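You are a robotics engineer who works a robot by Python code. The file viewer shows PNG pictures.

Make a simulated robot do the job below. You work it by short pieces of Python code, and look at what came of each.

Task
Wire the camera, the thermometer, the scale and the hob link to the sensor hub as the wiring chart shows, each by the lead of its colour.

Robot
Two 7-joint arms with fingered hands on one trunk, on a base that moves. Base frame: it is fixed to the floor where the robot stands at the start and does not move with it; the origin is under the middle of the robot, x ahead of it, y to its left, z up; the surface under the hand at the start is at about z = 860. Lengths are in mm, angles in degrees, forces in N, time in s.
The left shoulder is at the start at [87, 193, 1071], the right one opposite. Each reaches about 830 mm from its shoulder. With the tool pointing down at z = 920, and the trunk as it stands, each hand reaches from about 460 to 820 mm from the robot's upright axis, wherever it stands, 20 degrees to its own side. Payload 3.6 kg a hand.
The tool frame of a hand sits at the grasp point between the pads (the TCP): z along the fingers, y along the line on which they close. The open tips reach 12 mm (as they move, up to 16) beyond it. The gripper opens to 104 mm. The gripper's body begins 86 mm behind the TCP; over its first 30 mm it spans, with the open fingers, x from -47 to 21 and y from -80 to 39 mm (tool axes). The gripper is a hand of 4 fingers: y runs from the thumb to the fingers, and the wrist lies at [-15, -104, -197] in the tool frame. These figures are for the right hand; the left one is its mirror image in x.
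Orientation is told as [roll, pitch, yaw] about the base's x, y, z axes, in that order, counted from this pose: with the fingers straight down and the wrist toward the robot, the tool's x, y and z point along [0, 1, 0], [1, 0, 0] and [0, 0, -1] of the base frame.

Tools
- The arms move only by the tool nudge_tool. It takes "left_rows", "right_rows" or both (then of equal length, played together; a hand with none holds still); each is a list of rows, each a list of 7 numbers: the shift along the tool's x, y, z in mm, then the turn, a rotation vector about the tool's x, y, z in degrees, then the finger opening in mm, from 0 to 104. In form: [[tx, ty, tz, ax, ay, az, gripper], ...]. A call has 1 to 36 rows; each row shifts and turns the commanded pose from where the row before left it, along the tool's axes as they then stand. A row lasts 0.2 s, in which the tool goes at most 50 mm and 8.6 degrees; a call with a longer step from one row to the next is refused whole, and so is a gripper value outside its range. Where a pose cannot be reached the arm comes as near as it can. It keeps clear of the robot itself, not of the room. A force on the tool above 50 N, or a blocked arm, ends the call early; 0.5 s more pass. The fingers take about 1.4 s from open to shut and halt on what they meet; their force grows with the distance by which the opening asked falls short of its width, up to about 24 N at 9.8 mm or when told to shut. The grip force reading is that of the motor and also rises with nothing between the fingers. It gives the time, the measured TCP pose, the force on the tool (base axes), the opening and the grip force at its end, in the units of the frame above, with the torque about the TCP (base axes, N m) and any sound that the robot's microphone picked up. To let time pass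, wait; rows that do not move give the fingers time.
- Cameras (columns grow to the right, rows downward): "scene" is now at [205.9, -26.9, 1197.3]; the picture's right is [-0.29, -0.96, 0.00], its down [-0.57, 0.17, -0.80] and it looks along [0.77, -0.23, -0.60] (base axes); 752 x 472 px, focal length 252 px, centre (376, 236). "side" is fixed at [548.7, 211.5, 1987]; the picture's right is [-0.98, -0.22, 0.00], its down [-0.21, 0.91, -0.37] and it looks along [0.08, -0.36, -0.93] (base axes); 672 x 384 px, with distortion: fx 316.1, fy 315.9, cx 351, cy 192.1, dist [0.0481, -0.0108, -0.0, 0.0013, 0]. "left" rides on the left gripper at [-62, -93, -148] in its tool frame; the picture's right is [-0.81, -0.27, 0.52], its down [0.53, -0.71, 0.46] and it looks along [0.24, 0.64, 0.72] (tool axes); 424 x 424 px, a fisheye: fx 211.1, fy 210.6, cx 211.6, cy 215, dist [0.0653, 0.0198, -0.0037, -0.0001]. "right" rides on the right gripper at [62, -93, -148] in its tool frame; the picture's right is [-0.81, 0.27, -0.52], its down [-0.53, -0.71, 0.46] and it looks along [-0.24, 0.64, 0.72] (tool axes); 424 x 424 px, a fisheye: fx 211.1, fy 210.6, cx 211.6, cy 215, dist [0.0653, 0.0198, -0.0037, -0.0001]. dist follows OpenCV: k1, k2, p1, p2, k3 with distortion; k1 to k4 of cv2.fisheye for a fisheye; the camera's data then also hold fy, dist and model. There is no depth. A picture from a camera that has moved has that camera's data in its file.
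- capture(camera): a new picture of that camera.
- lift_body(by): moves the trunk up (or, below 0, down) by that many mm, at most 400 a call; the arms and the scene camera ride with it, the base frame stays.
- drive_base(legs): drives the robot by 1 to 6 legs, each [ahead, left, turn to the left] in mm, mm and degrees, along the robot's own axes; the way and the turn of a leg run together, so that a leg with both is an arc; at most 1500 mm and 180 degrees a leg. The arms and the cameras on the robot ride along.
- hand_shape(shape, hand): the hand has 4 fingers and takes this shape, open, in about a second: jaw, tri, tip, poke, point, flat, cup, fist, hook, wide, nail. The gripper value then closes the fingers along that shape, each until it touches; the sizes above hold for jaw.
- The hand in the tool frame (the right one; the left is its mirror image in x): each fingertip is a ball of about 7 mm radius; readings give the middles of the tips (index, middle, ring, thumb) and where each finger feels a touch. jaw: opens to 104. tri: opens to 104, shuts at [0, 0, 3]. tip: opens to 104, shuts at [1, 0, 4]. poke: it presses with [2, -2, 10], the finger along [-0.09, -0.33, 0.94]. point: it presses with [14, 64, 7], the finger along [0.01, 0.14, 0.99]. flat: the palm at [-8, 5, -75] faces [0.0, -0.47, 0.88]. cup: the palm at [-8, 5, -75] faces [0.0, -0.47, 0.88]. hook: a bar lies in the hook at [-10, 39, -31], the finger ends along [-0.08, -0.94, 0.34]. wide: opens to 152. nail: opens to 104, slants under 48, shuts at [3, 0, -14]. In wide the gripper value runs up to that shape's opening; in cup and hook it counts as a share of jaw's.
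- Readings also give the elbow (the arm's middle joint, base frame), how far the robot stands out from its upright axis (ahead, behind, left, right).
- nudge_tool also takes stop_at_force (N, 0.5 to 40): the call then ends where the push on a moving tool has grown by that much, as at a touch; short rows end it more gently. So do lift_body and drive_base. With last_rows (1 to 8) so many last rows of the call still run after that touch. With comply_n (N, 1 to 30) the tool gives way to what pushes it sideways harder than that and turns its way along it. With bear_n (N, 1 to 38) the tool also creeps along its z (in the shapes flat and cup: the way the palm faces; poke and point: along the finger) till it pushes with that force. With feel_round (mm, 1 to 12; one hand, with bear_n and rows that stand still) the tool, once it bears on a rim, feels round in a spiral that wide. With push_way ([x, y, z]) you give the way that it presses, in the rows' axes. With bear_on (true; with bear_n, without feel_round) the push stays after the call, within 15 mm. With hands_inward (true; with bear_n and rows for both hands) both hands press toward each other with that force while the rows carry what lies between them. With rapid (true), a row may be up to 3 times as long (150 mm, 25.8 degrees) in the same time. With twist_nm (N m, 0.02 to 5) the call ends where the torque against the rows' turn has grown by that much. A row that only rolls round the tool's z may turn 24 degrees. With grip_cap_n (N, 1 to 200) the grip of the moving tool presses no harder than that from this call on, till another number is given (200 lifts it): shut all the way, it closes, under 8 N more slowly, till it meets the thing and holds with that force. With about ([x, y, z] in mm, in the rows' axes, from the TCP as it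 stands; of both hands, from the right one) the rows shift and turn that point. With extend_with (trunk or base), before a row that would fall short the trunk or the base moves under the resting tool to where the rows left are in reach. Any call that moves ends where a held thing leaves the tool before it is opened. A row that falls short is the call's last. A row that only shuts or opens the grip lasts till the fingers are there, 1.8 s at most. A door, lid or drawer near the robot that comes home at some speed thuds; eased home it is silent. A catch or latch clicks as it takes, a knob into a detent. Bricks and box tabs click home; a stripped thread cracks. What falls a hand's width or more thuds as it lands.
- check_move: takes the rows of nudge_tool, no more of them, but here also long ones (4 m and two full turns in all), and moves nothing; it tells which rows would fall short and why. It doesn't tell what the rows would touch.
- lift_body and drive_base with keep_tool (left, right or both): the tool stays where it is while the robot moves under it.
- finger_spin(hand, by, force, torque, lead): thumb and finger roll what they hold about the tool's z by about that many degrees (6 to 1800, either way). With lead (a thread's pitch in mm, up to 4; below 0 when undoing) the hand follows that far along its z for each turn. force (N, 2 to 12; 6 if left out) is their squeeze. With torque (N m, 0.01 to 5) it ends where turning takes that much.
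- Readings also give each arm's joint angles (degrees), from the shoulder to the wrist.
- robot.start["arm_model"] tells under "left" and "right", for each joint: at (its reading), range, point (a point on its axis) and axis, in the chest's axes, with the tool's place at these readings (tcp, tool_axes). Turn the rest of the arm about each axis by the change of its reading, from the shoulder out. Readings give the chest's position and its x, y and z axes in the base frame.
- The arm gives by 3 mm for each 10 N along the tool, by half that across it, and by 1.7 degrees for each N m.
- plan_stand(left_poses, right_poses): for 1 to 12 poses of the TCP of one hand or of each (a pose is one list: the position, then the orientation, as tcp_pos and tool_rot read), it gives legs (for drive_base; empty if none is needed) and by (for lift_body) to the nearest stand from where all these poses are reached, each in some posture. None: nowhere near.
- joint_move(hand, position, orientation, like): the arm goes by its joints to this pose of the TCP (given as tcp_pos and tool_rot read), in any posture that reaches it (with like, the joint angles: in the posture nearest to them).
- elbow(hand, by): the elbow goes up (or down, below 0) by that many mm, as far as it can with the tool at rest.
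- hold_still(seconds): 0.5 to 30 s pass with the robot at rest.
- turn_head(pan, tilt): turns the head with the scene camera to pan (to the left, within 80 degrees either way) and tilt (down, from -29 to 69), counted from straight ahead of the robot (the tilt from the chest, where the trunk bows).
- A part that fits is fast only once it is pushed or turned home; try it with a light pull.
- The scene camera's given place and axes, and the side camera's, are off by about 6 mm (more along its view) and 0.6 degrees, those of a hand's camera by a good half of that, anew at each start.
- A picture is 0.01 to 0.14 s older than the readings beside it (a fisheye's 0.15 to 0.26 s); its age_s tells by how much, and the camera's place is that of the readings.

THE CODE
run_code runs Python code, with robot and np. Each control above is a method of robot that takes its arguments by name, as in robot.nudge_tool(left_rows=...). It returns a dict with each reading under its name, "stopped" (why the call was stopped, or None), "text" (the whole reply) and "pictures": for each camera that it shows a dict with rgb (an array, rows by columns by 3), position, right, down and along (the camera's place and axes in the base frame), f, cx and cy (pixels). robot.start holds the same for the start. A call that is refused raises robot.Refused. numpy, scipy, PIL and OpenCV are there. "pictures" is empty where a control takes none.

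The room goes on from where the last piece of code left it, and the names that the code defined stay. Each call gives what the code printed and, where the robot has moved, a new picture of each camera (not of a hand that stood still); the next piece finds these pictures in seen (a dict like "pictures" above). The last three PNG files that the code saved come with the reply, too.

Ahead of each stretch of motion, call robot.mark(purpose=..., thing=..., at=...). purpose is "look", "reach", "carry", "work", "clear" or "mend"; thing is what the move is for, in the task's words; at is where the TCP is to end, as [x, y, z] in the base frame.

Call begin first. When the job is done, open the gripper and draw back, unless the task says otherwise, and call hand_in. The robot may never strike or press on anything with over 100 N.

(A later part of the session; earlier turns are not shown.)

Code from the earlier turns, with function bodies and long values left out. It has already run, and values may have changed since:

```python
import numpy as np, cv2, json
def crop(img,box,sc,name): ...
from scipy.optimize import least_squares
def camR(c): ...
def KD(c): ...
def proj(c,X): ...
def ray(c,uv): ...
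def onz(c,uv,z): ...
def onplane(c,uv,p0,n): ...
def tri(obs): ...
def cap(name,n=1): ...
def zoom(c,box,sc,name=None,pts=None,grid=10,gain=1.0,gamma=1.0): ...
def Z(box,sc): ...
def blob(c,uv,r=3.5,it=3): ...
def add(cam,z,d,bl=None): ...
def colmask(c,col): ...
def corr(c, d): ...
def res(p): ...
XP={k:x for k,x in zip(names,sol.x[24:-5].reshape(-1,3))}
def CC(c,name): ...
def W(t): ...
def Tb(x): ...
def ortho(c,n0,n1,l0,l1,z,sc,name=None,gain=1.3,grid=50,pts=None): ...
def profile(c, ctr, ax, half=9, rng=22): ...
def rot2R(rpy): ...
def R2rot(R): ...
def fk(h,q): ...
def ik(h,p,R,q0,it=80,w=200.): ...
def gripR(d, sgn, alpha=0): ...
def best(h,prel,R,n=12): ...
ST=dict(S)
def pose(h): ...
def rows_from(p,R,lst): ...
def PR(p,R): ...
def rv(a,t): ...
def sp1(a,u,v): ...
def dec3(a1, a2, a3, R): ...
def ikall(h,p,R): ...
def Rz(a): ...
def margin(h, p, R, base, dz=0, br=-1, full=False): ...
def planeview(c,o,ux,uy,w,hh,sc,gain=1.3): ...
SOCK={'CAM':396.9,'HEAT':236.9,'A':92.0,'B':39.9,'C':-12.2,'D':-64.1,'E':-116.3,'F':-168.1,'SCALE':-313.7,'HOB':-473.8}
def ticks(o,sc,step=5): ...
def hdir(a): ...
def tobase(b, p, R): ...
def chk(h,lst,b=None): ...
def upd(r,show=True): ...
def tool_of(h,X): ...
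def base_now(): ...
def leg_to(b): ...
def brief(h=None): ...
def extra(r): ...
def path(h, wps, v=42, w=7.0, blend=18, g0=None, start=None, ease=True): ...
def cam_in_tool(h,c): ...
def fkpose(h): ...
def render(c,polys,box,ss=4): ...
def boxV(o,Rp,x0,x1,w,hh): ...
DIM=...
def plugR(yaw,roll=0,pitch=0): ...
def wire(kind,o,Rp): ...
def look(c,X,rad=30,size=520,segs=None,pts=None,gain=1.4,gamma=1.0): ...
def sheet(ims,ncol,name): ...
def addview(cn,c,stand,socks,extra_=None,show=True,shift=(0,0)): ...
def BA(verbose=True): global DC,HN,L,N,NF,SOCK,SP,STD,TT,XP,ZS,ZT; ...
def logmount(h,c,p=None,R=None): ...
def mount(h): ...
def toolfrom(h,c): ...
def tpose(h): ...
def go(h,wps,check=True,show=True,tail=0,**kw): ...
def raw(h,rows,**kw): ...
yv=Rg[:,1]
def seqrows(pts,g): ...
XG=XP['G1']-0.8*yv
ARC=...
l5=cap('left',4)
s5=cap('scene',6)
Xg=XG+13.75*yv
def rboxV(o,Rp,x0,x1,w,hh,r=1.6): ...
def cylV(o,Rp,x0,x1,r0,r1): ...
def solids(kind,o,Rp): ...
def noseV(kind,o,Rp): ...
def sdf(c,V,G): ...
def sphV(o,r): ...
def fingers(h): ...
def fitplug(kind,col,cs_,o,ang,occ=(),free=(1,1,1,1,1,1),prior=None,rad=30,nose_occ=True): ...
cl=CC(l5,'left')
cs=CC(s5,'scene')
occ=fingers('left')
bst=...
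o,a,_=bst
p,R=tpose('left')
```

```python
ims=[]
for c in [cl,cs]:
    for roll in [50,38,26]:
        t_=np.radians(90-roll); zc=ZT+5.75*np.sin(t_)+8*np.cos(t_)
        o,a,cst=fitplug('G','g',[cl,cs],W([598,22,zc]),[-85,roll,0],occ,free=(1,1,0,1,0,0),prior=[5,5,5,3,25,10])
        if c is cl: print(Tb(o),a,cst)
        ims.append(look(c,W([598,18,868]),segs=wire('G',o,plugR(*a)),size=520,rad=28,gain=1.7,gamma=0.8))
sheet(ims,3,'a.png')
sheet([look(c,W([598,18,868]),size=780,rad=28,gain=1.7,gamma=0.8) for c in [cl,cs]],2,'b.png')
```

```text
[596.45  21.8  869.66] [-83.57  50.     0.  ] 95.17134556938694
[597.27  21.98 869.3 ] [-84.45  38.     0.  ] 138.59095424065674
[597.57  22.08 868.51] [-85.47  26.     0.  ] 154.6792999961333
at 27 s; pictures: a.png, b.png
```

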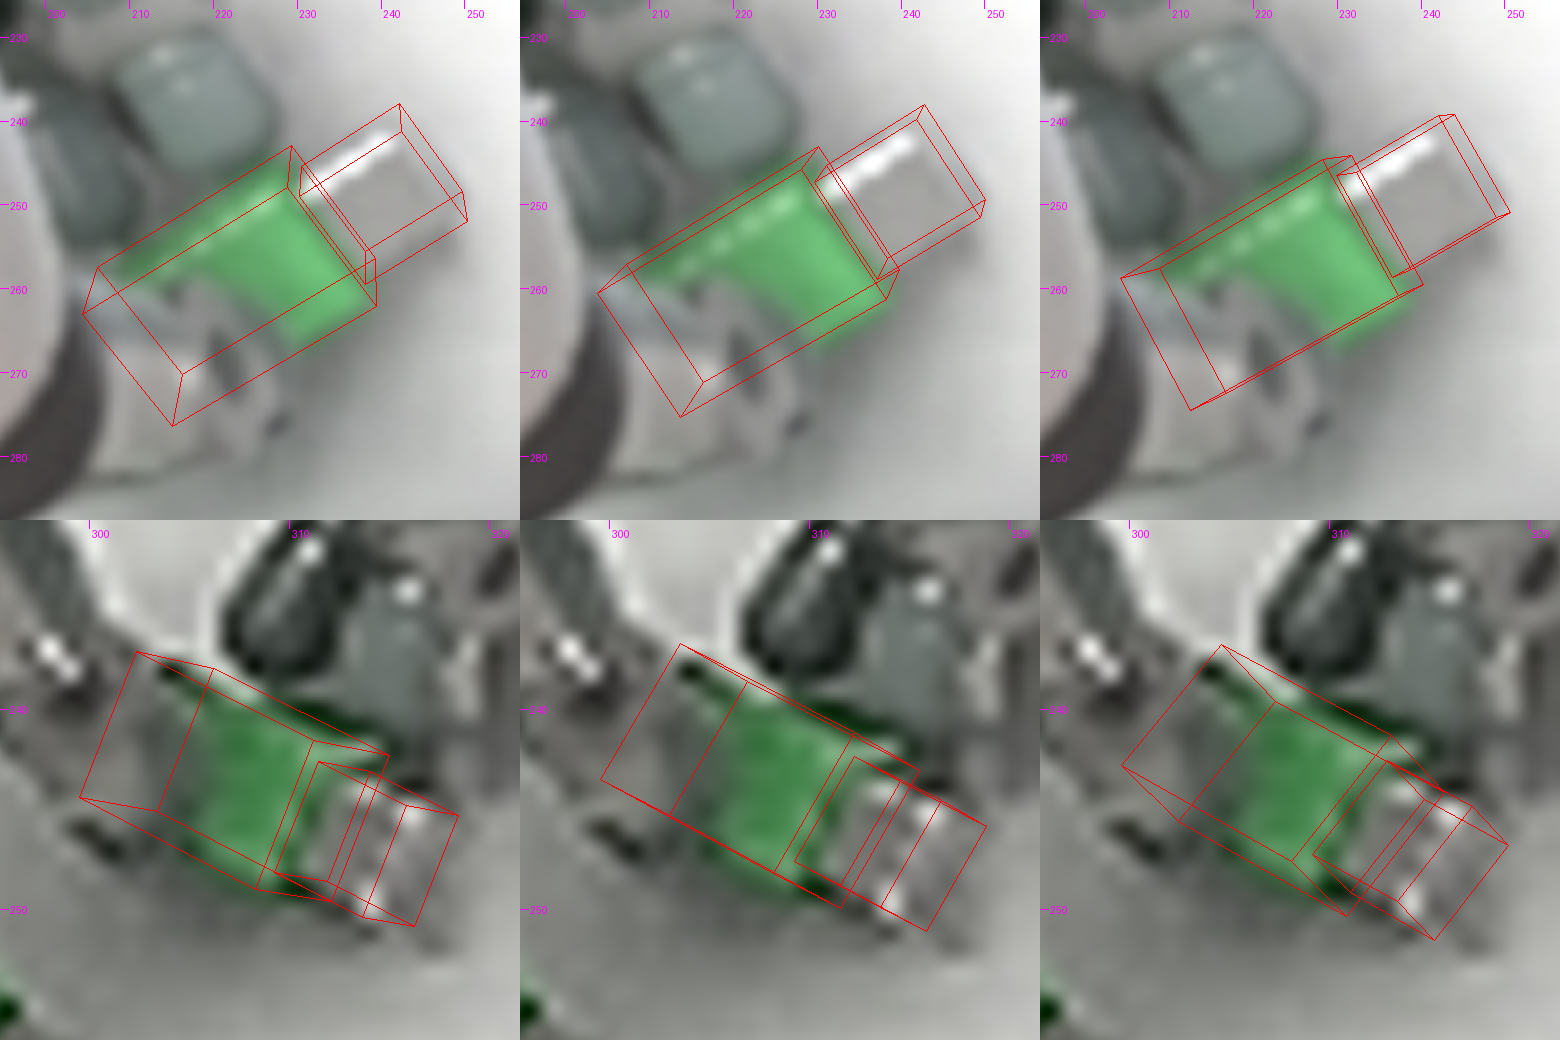

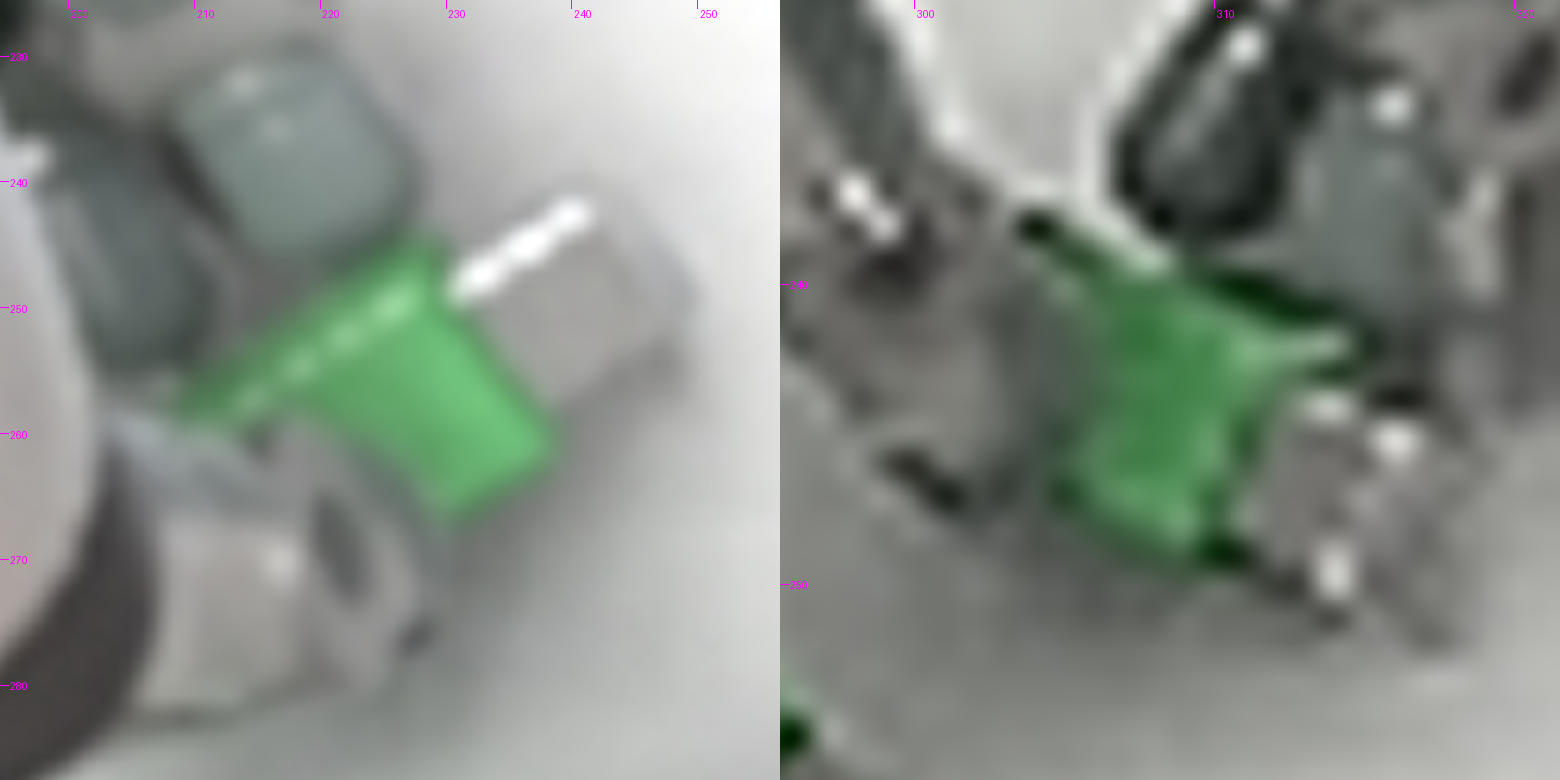

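```python
def two(h,X,segs=None,rad=30,name='a.png',n=4,gain=1.7):
    global cl,cs
    cl=CC(cap(h,n),h); cs=CC(cap('scene',n),'scene')
    ims=[look(c,X,size=640 if segs is None else 560,rad=rad,gain=gain,gamma=0.8) for c in [cl,cs]]
    if segs is not None: ims+=[look(c,X,size=560,rad=rad,gain=gain,gamma=0.8,segs=segs) for c in [cl,cs]]
    sheet(ims,2,name)
r=raw('left',[[0,1.0,-0.2,0,0,0,11]]*7+[[0,0,0,0,0,0,11]]*3,bear_n=3)
two('left',W([600,18,868]),wire('G',W([603.6,22,ZT+5.75]),plugR(-85,0)))
```

```text
> left_mean force: [-0.25, 0.66, 3.62]
  > left_touch: [-, -, -, [-0.5, -11.8, 9.3]]
  > right_mean force: [0.09, 0.11, -0.07]
  > left joints allow a turn about the tool's z of: [190.0, -80.0]
t 29.6 stopped: None base [ 181.5 -420.9   -0.1] chest [125.7, -474.5, 1076.4]
left tcp(T) [607.57  22.79 882.1 ] rot [0.1, -0.3, -11.4] F(T) [0.93 0.38 3.7 ] M [-0.03  0.03 -0.03] w 10.8 gf 0.0
  tips [[-8.9, 12.4, 4.9], [9.3, 12.7, 4.2], [24.7, -7.0, -55.7], [-0.3, -12.6, 3.2]] q [110.4, 106.2, -76.5, 121.6, 77.5, -53.6, 26.5] elbow(T) [ 214.6    79.81 1087.5 ]
  true tcp [609.01  23.91 881.67]
at 30 s; pictures: scene, left, side, a.png
```

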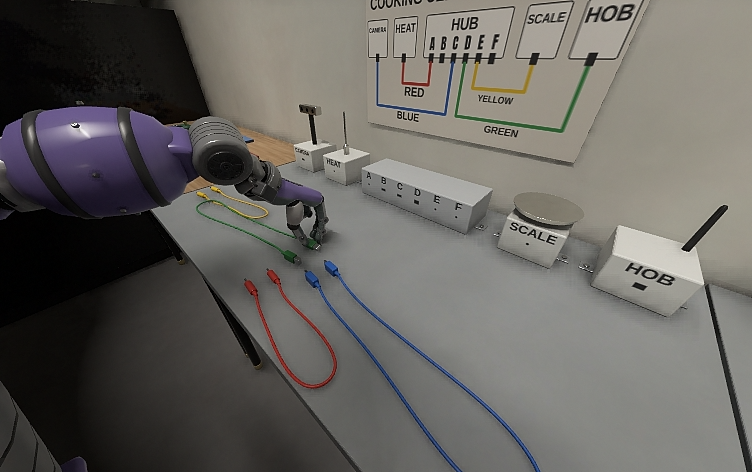

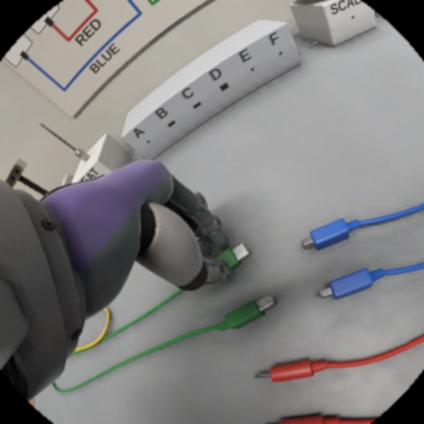

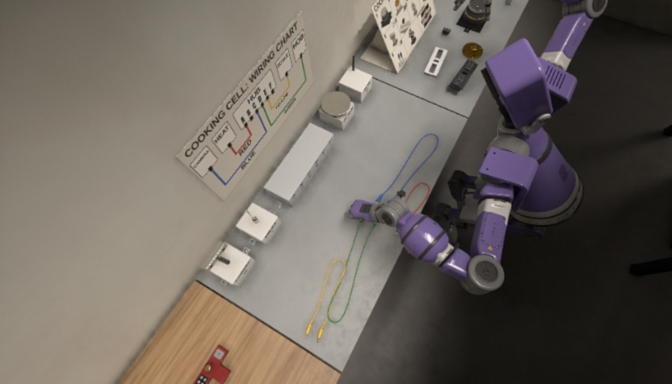

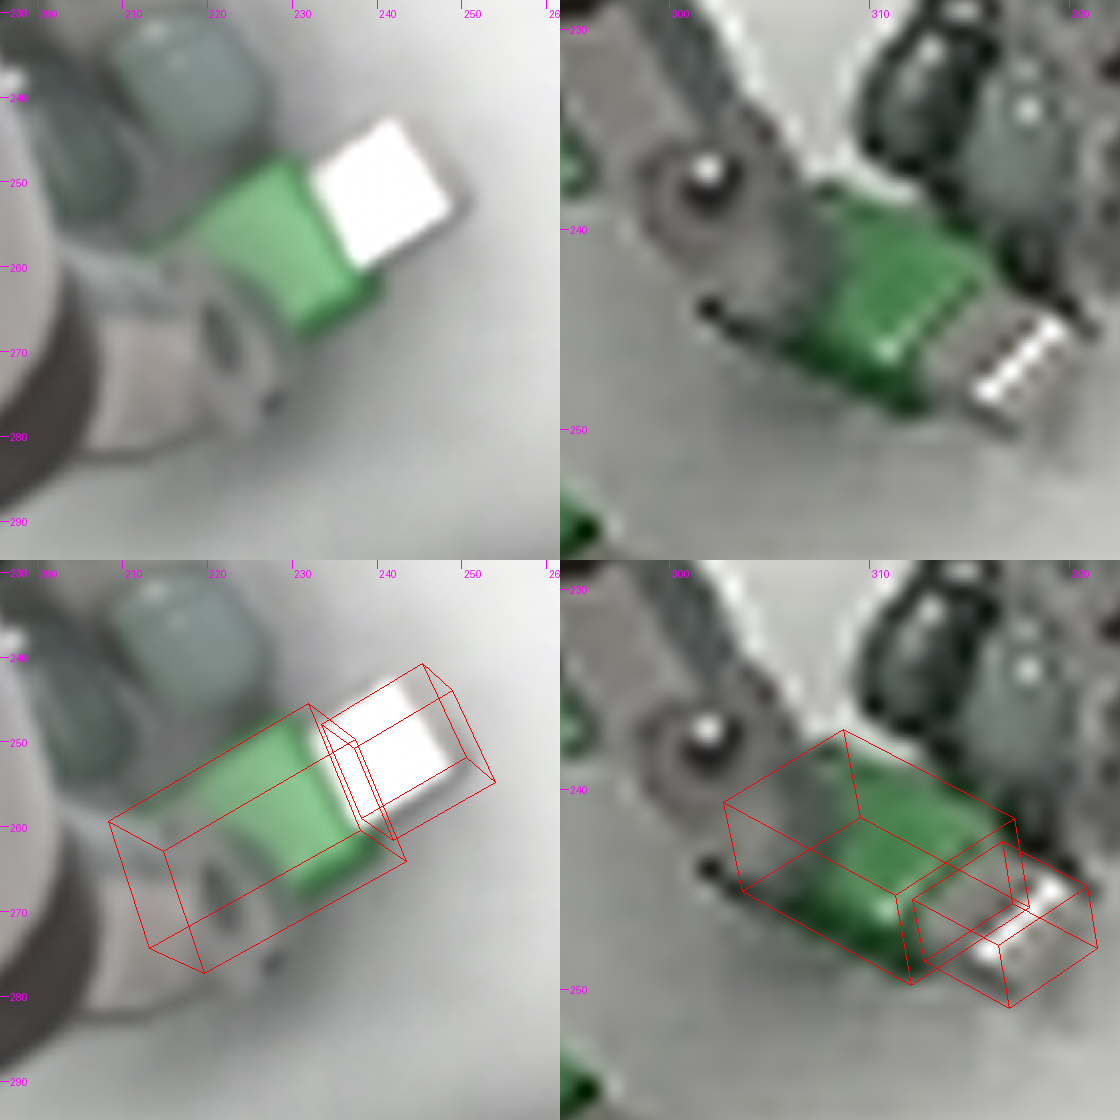

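```python
r=raw('left',[[0,1.2,0,0,0,0,11]]*3+[[0,0,0,0,0,0,11]]*3,bear_n=3)
two('left',W([600,18,868]),wire('G',W([603.6,23,ZT+5.75]),plugR(-85,0)))
```

```text
> left_mean force: [-0.13, 0.84, 3.4]
  > left_touch: [-, -, -, [-0.4, -14.5, 10.7]]
  > right_mean force: [-0.17, 0.03, 0.06]
  > left joints allow a turn about the tool's z of: [190.0, -80.0]
t 31.5 stopped: None base [ 181.5 -420.9   -0.1] chest [125.6, -474.4, 1076.4]
left tcp(T) [611.46  22.99 880.4 ] rot [0.2, -0.3, -11.4] F(T) [-0.43  1.12  3.4 ] M [ 0.02  0.06 -0.02] w 10.4 gf 0.1
  tips [[-8.9, 12.4, 4.9], [9.3, 12.7, 4.2], [24.7, -7.0, -55.7], [-0.6, -13.2, 2.6]] q [110.3, 105.5, -76.2, 121.0, 77.4, -53.9, 26.6] elbow(T) [ 220.87   81.54 1086.3 ]
  true tcp [610.82  22.71 881.88]
at 32 s; pictures: scene, left, side, a.png
```

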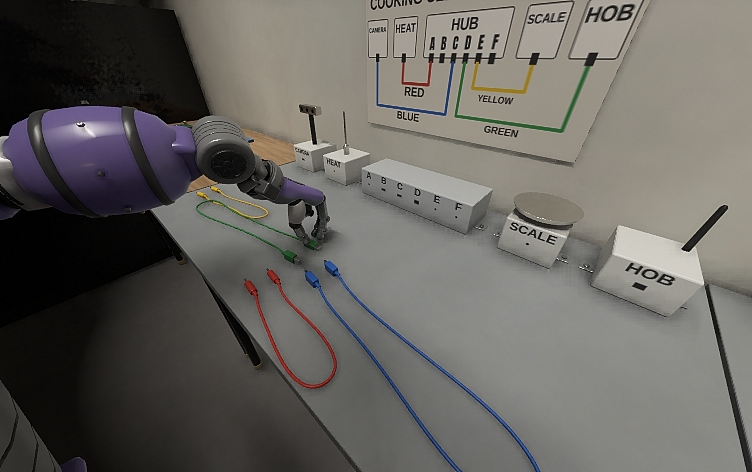

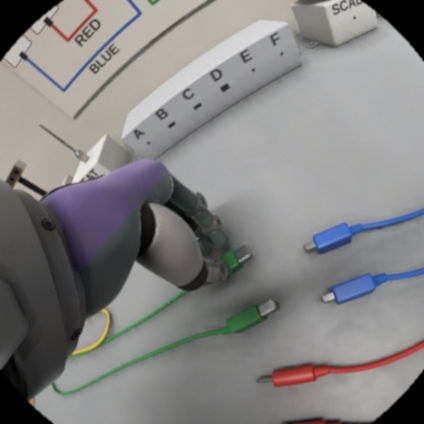

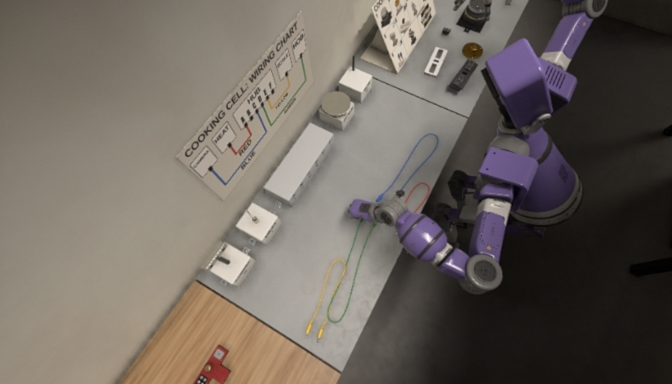

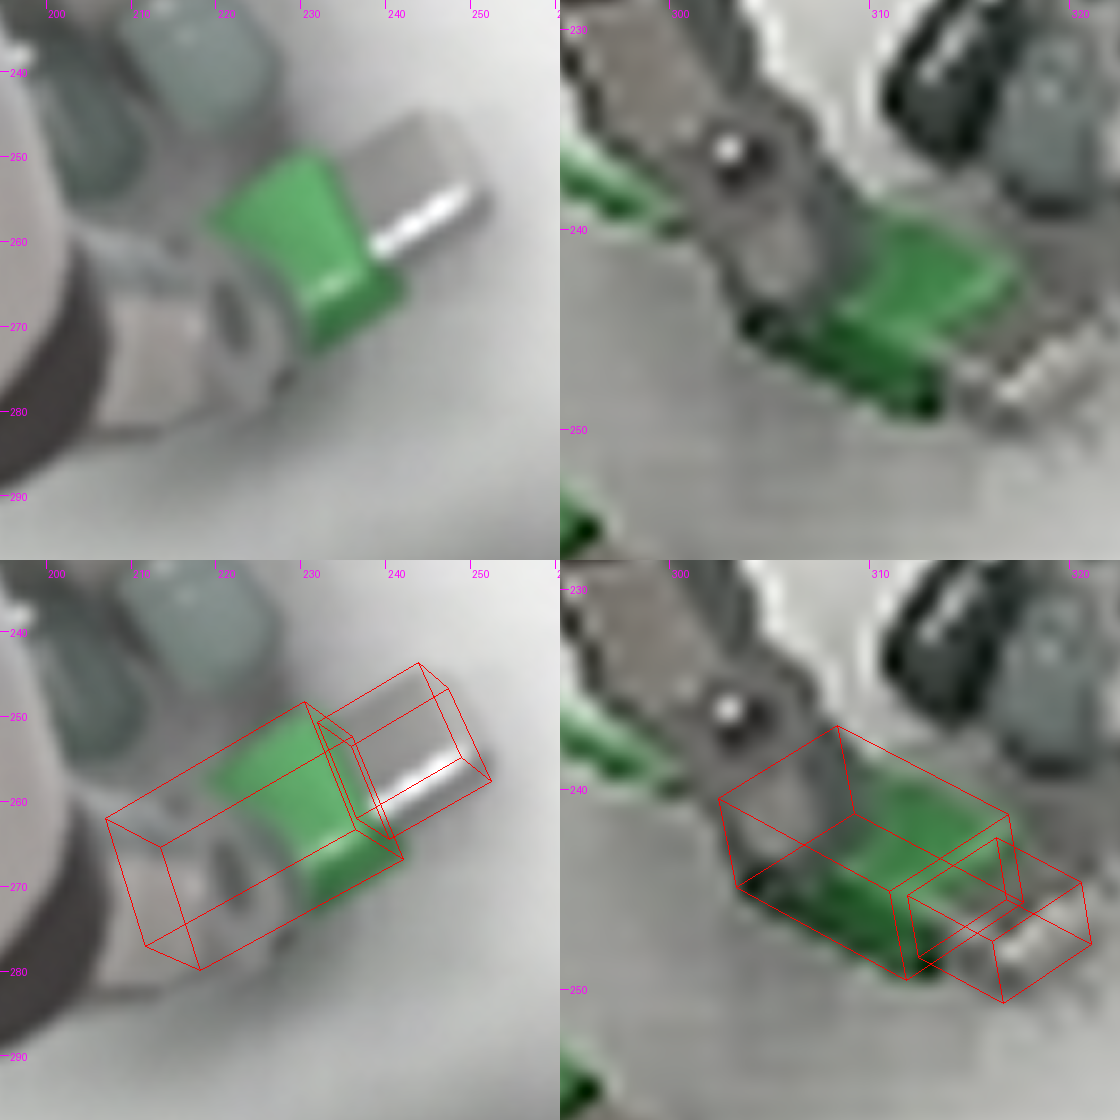

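```python
r=raw('left',[[0,-1.0,0,0,0,0,9],[0,-1.0,0,0,0,0,7],[0,-1.0,0,0,0,0,5],[0,-0.5,0,0,0,0,4],[0,0,-1.5,0,0,0,4],[0,0,-1.5,0,0,0,4]])
two('left',W([600,18,868]),wire('G',W([603.8,22.3,ZT+5.75]),plugR(-85,0)))
```

```text
> left_touch: [[-11.7, 6.5, 11.5], [10.3, 9.9, 11.5], -, [5.7, -8.8, 10.1]]
  > left joints allow a turn about the tool's z of: [190.0, -80.0]
t 33.2 stopped: None base [ 181.5 -420.9   -0.1] chest [125.8, -474.4, 1076.3]
left tcp(T) [608.43  23.04 882.3 ] rot [0.1, -0.3, -11.4] F(T) [0.29 0.08 0.3 ] M [ 0.03  0.02 -0.01] w 6.4 gf 7.7
  tips [[-8.1, 7.7, 2.7], [9.1, 10.9, 3.5], [25.3, -5.6, -65.3], [0.0, -6.8, 1.8]] q [110.3, 106.2, -76.0, 121.5, 77.7, -53.9, 26.4] elbow(T) [ 216.99   78.42 1087.9 ]
  true tcp [607.49  23.7  883.74]
at 33 s; pictures: scene, left, side, a.png
```

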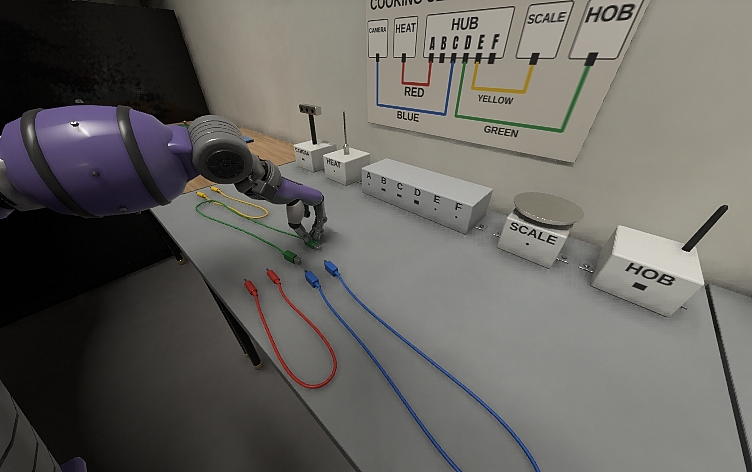

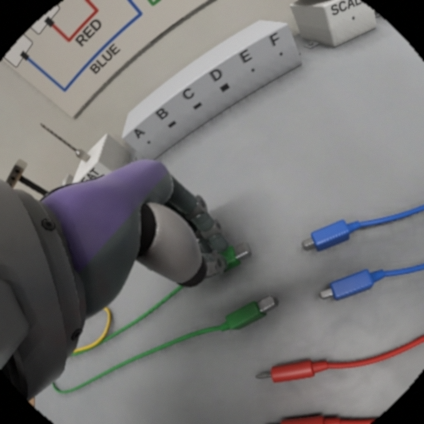

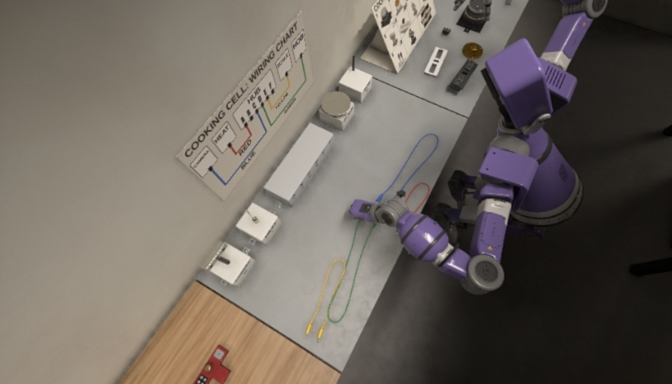

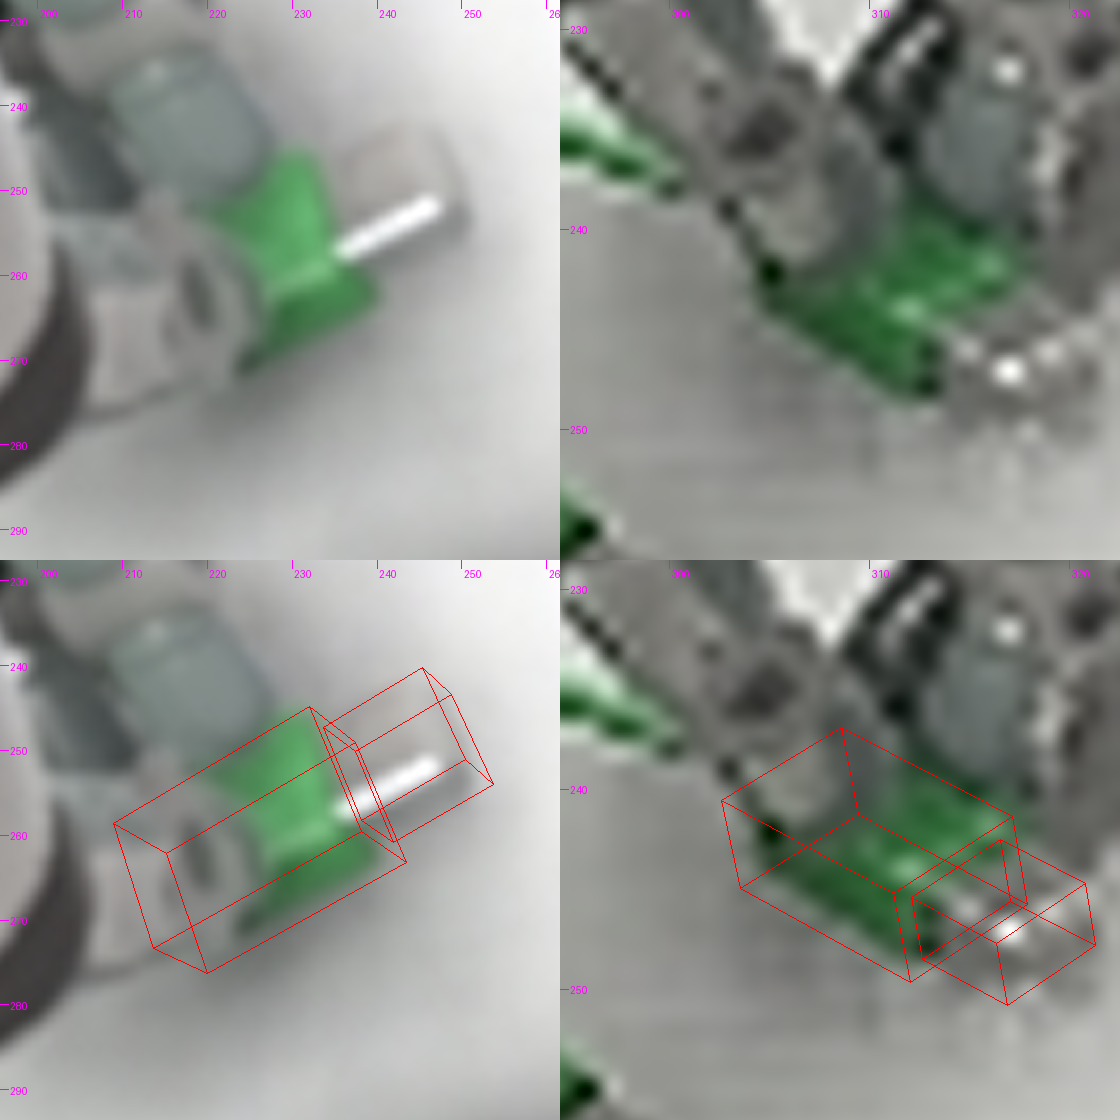

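```python
r=raw('left',[[0,0,1.5,0,0,0,4]]+[[0.2,-0.2,0.3,0,0,0,g] for g in [6,7.5,9,10,11,12,13,14,15]]+[[0,0,0,0,0,0,15]]*3,bear_n=3)
two('left',W([600,18,868]),wire('G',W([603.8,22.3,ZT+5.75]),plugR(-85,0)))
```

```text
> left_mean force: [-0.05, -0.14, 0.55]
  > left_touch: [[-9.1, 8.4, 3.9], [8.3, 7.7, 2.7], -, [0.4, -9.0, 2.8]]
  > right_mean force: [0.1, 0.11, 0.03]
  > left joints allow a turn about the tool's z of: [190.0, -140.0]
t 36.3 stopped: None base [ 181.5 -420.9   -0.1] chest [125.9, -474.4, 1076.4]
left tcp(T) [607.12  25.36 874.9 ] rot [0.1, -0.3, -11.4] F(T) [ 0.2  -0.67 -0.2 ] M [-0.01  0.01  0.01] w 16.6 gf 0.2
  tips [[-8.5, 15.1, 4.4], [9.4, 14.2, 3.8], [23.8, -7.1, -54.6], [-0.1, -16.3, 3.2]] q [109.5, 106.6, -77.1, 121.5, 77.0, -52.1, 26.5] elbow(T) [ 215.17   77.89 1087.7 ]
  true tcp [606.5   26.19 874.75]
at 36 s; pictures: scene, left, side, a.png
```

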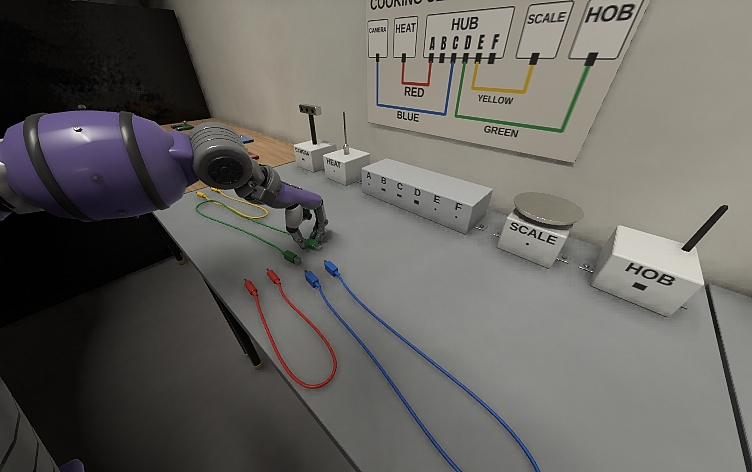

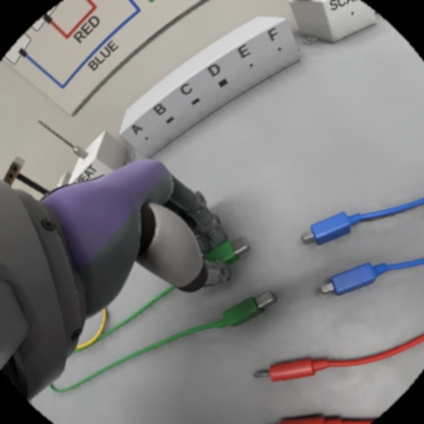

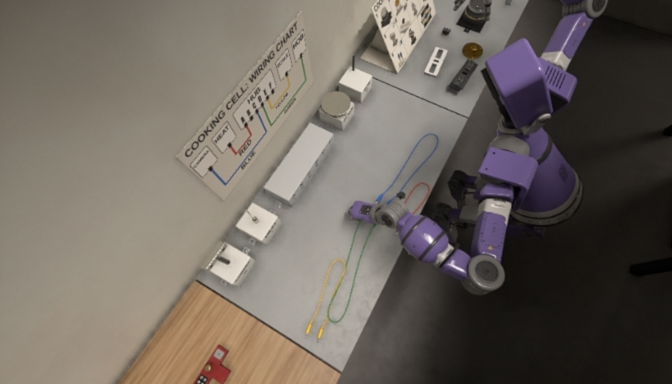

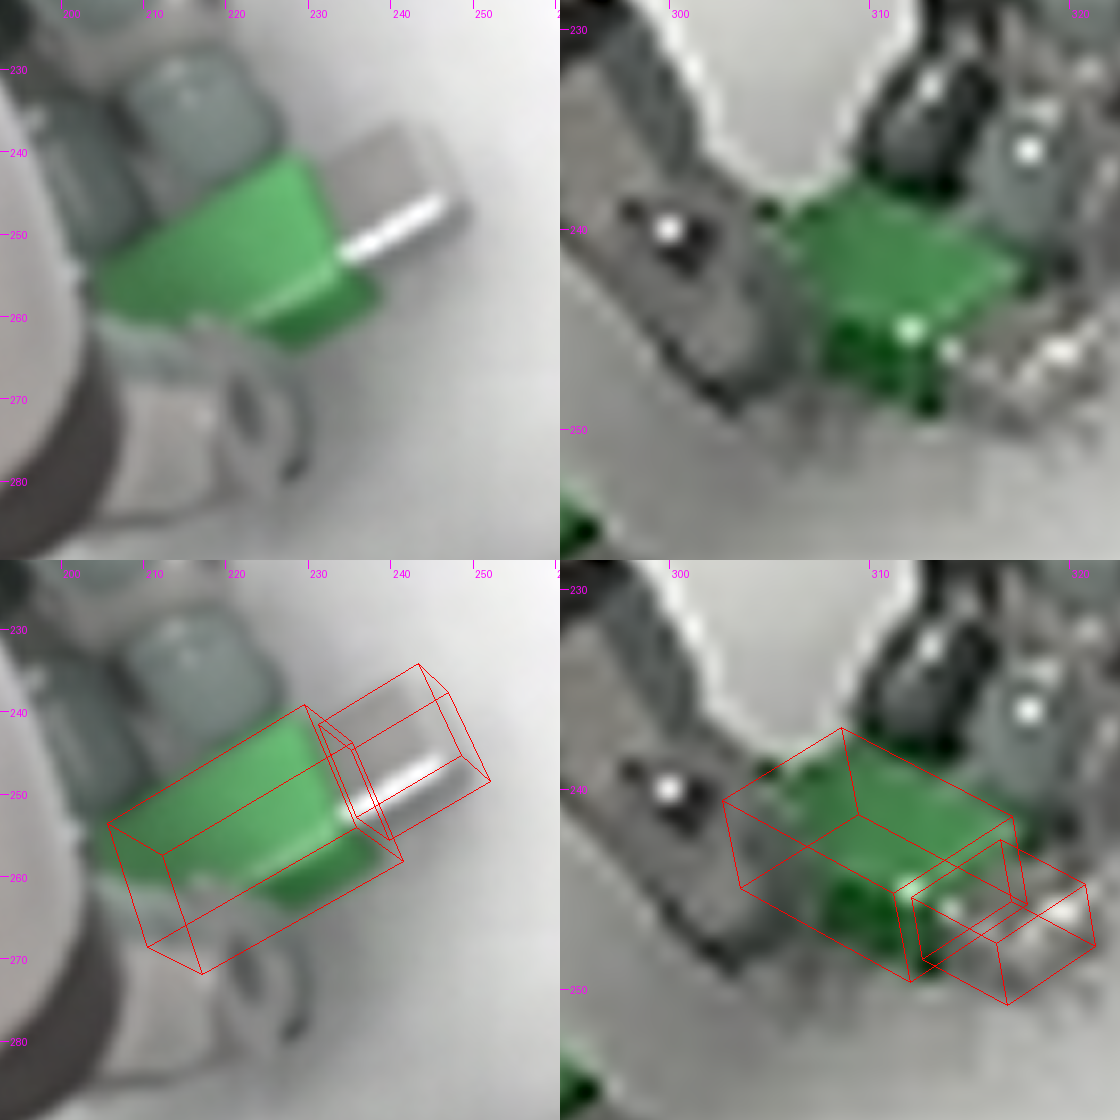

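```python
r=raw('left',[[0,0,1.0,0,0,0,15],[0,0,1.0,0,0,0,15],[0,0,0.7,0,0,0,15]]+[[0,0,0,0,0,0,15]]*3)
def inhand(h,kind,col,o0,a0,free=(1,1,1,1,1,1),prior=(3,3,3,6,8,6),n=6,name='a.png',usescene=True):
    global cl,cs
    cl=CC(cap(h,n),h); cs=CC(cap('scene',n),'scene'); p,R=tpose(h)
    o,a,cst=fitplug(kind,col,[cl,cs] if usescene else [cl],o0,a0,fingers(h),free=free,prior=prior)
    Rp=plugR(*a); print('plug',Tb(o),a,'cost',round(cst),'| in tool',R.T@(o-p),'axis',R.T@Rp[:,0],'wide',R.T@Rp[:,1])
    X=o+Rp[:,0]*4
    sheet([look(c,X,size=560,rad=28,gain=1.7,gamma=0.8,segs=sg) for sg in [None,wire(kind,o,Rp)] for c in [cl,cs]],2,name)
    return o,a
o,a=inhand('left','G','g',W([604.5,23.5,ZT+5.75]),[-85,0,0],free=(1,1,0,1,0,0))
```

```text
> left_mean force: [-0.14, -0.26, 1.77]
  > left_touch: [[-8.0, 9.1, 4.4], -, -, [-1.4, -14.8, 9.8]]
  > right_mean force: [-0.14, -0.09, -0.05]
  > left joints allow a turn about the tool's z of: [190.0, -140.0]
t 37.9 stopped: None base [ 181.5 -420.9   -0.1] chest [125.7, -474.5, 1076.4]
left tcp(T) [606.68  23.67 872.3 ] rot [0.1, -0.3, -11.4] F(T) [-1.15 -0.34  1.7 ] M [-0.05  0.02 -0.03] w 15.6 gf 0.1
  tips [[-7.8, 14.7, 4.2], [8.4, 14.8, 4.1], [23.8, -7.1, -54.6], [0.2, -15.7, 2.5]] q [109.3, 106.6, -77.4, 121.5, 76.7, -51.7, 26.7] elbow(T) [ 215.53   78.41 1089.5 ]
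  true tcp [605.14  23.68 872.03]
plug [603.62  21.3  865.59] [-81.74   0.     0.  ] cost 143 | in tool [-2.25 -1.75  6.43] axis [-1.    0.06 -0.  ] wide [0.06 1.   0.  ]
at 38 s; pictures: scene, side, a.png
```

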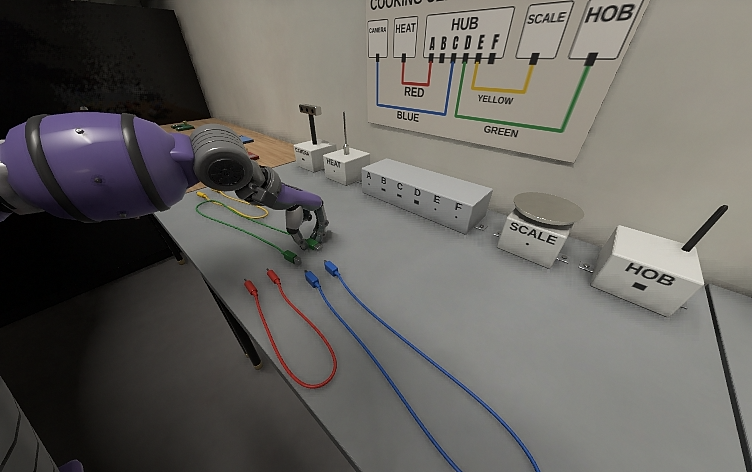

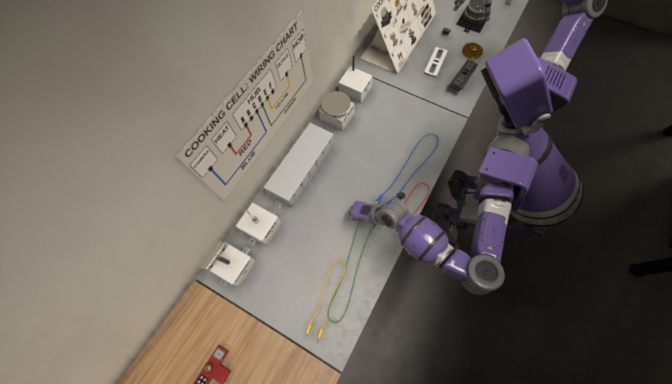

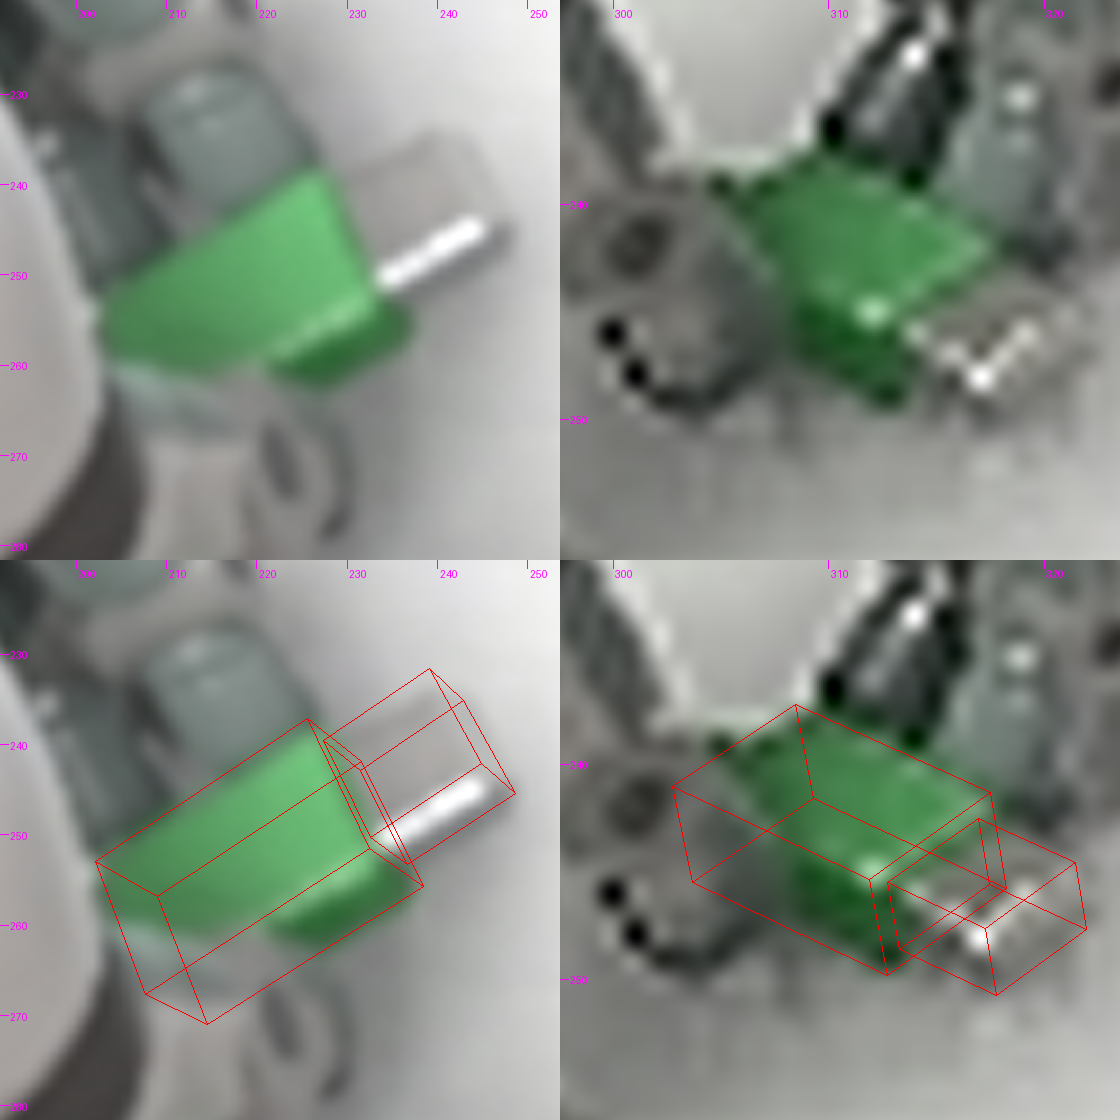

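```python
robot.mark(purpose='carry',thing='green lead, first plug to hub socket D',at=[float(x) for x in W([839,SOCK['D'],900])])
r=raw('left',[[0,0,0,0,0,0,0],[0,0,0,0,0,0,0],[0,0,-5,0,0,0,0],[0,0,-10,0,0,0,0],[0,0,-10,0,0,0,0]])
p,R=tpose('left')
o,a=inhand('left','G','g',p+R@np.array([-2.2,0,6.4]),[-85,0,0])
```

```text
> left_touch: [[-7.8, 8.5, 2.8], [7.4, 9.0, 2.9], -, [0.7, -8.0, 3.4]]
  > left joints allow a turn about the tool's z of: [190.0, -80.0]
t 39.3 stopped: None base [ 181.5 -420.9   -0.1] chest [125.8, -474.4, 1076.4]
left tcp(T) [605.68  24.94 897.4 ] rot [0.1, -0.3, -11.4] F(T) [ 0.3  -0.33 -0.2 ] M [-0.02  0.    0.02] w 12.2 gf 23.9
  tips [[-8.7, 14.2, 4.3], [7.8, 13.7, 3.8], [25.0, -6.1, -62.6], [0.1, -12.5, 1.6]] q [110.3, 106.7, -73.4, 121.4, 80.0, -55.8, 25.1] elbow(T) [ 213.07   81.13 1090.3 ]
  true tcp [605.61  25.03 897.1 ]
plug [604.26  22.46 891.72] [-86.35  -1.85   0.35] cost 69 | in tool [-2.45 -1.6   5.36] axis [-1.   -0.02 -0.01] wide [-0.02  1.    0.04]
at 39 s; pictures: scene, left, side, a.png
```

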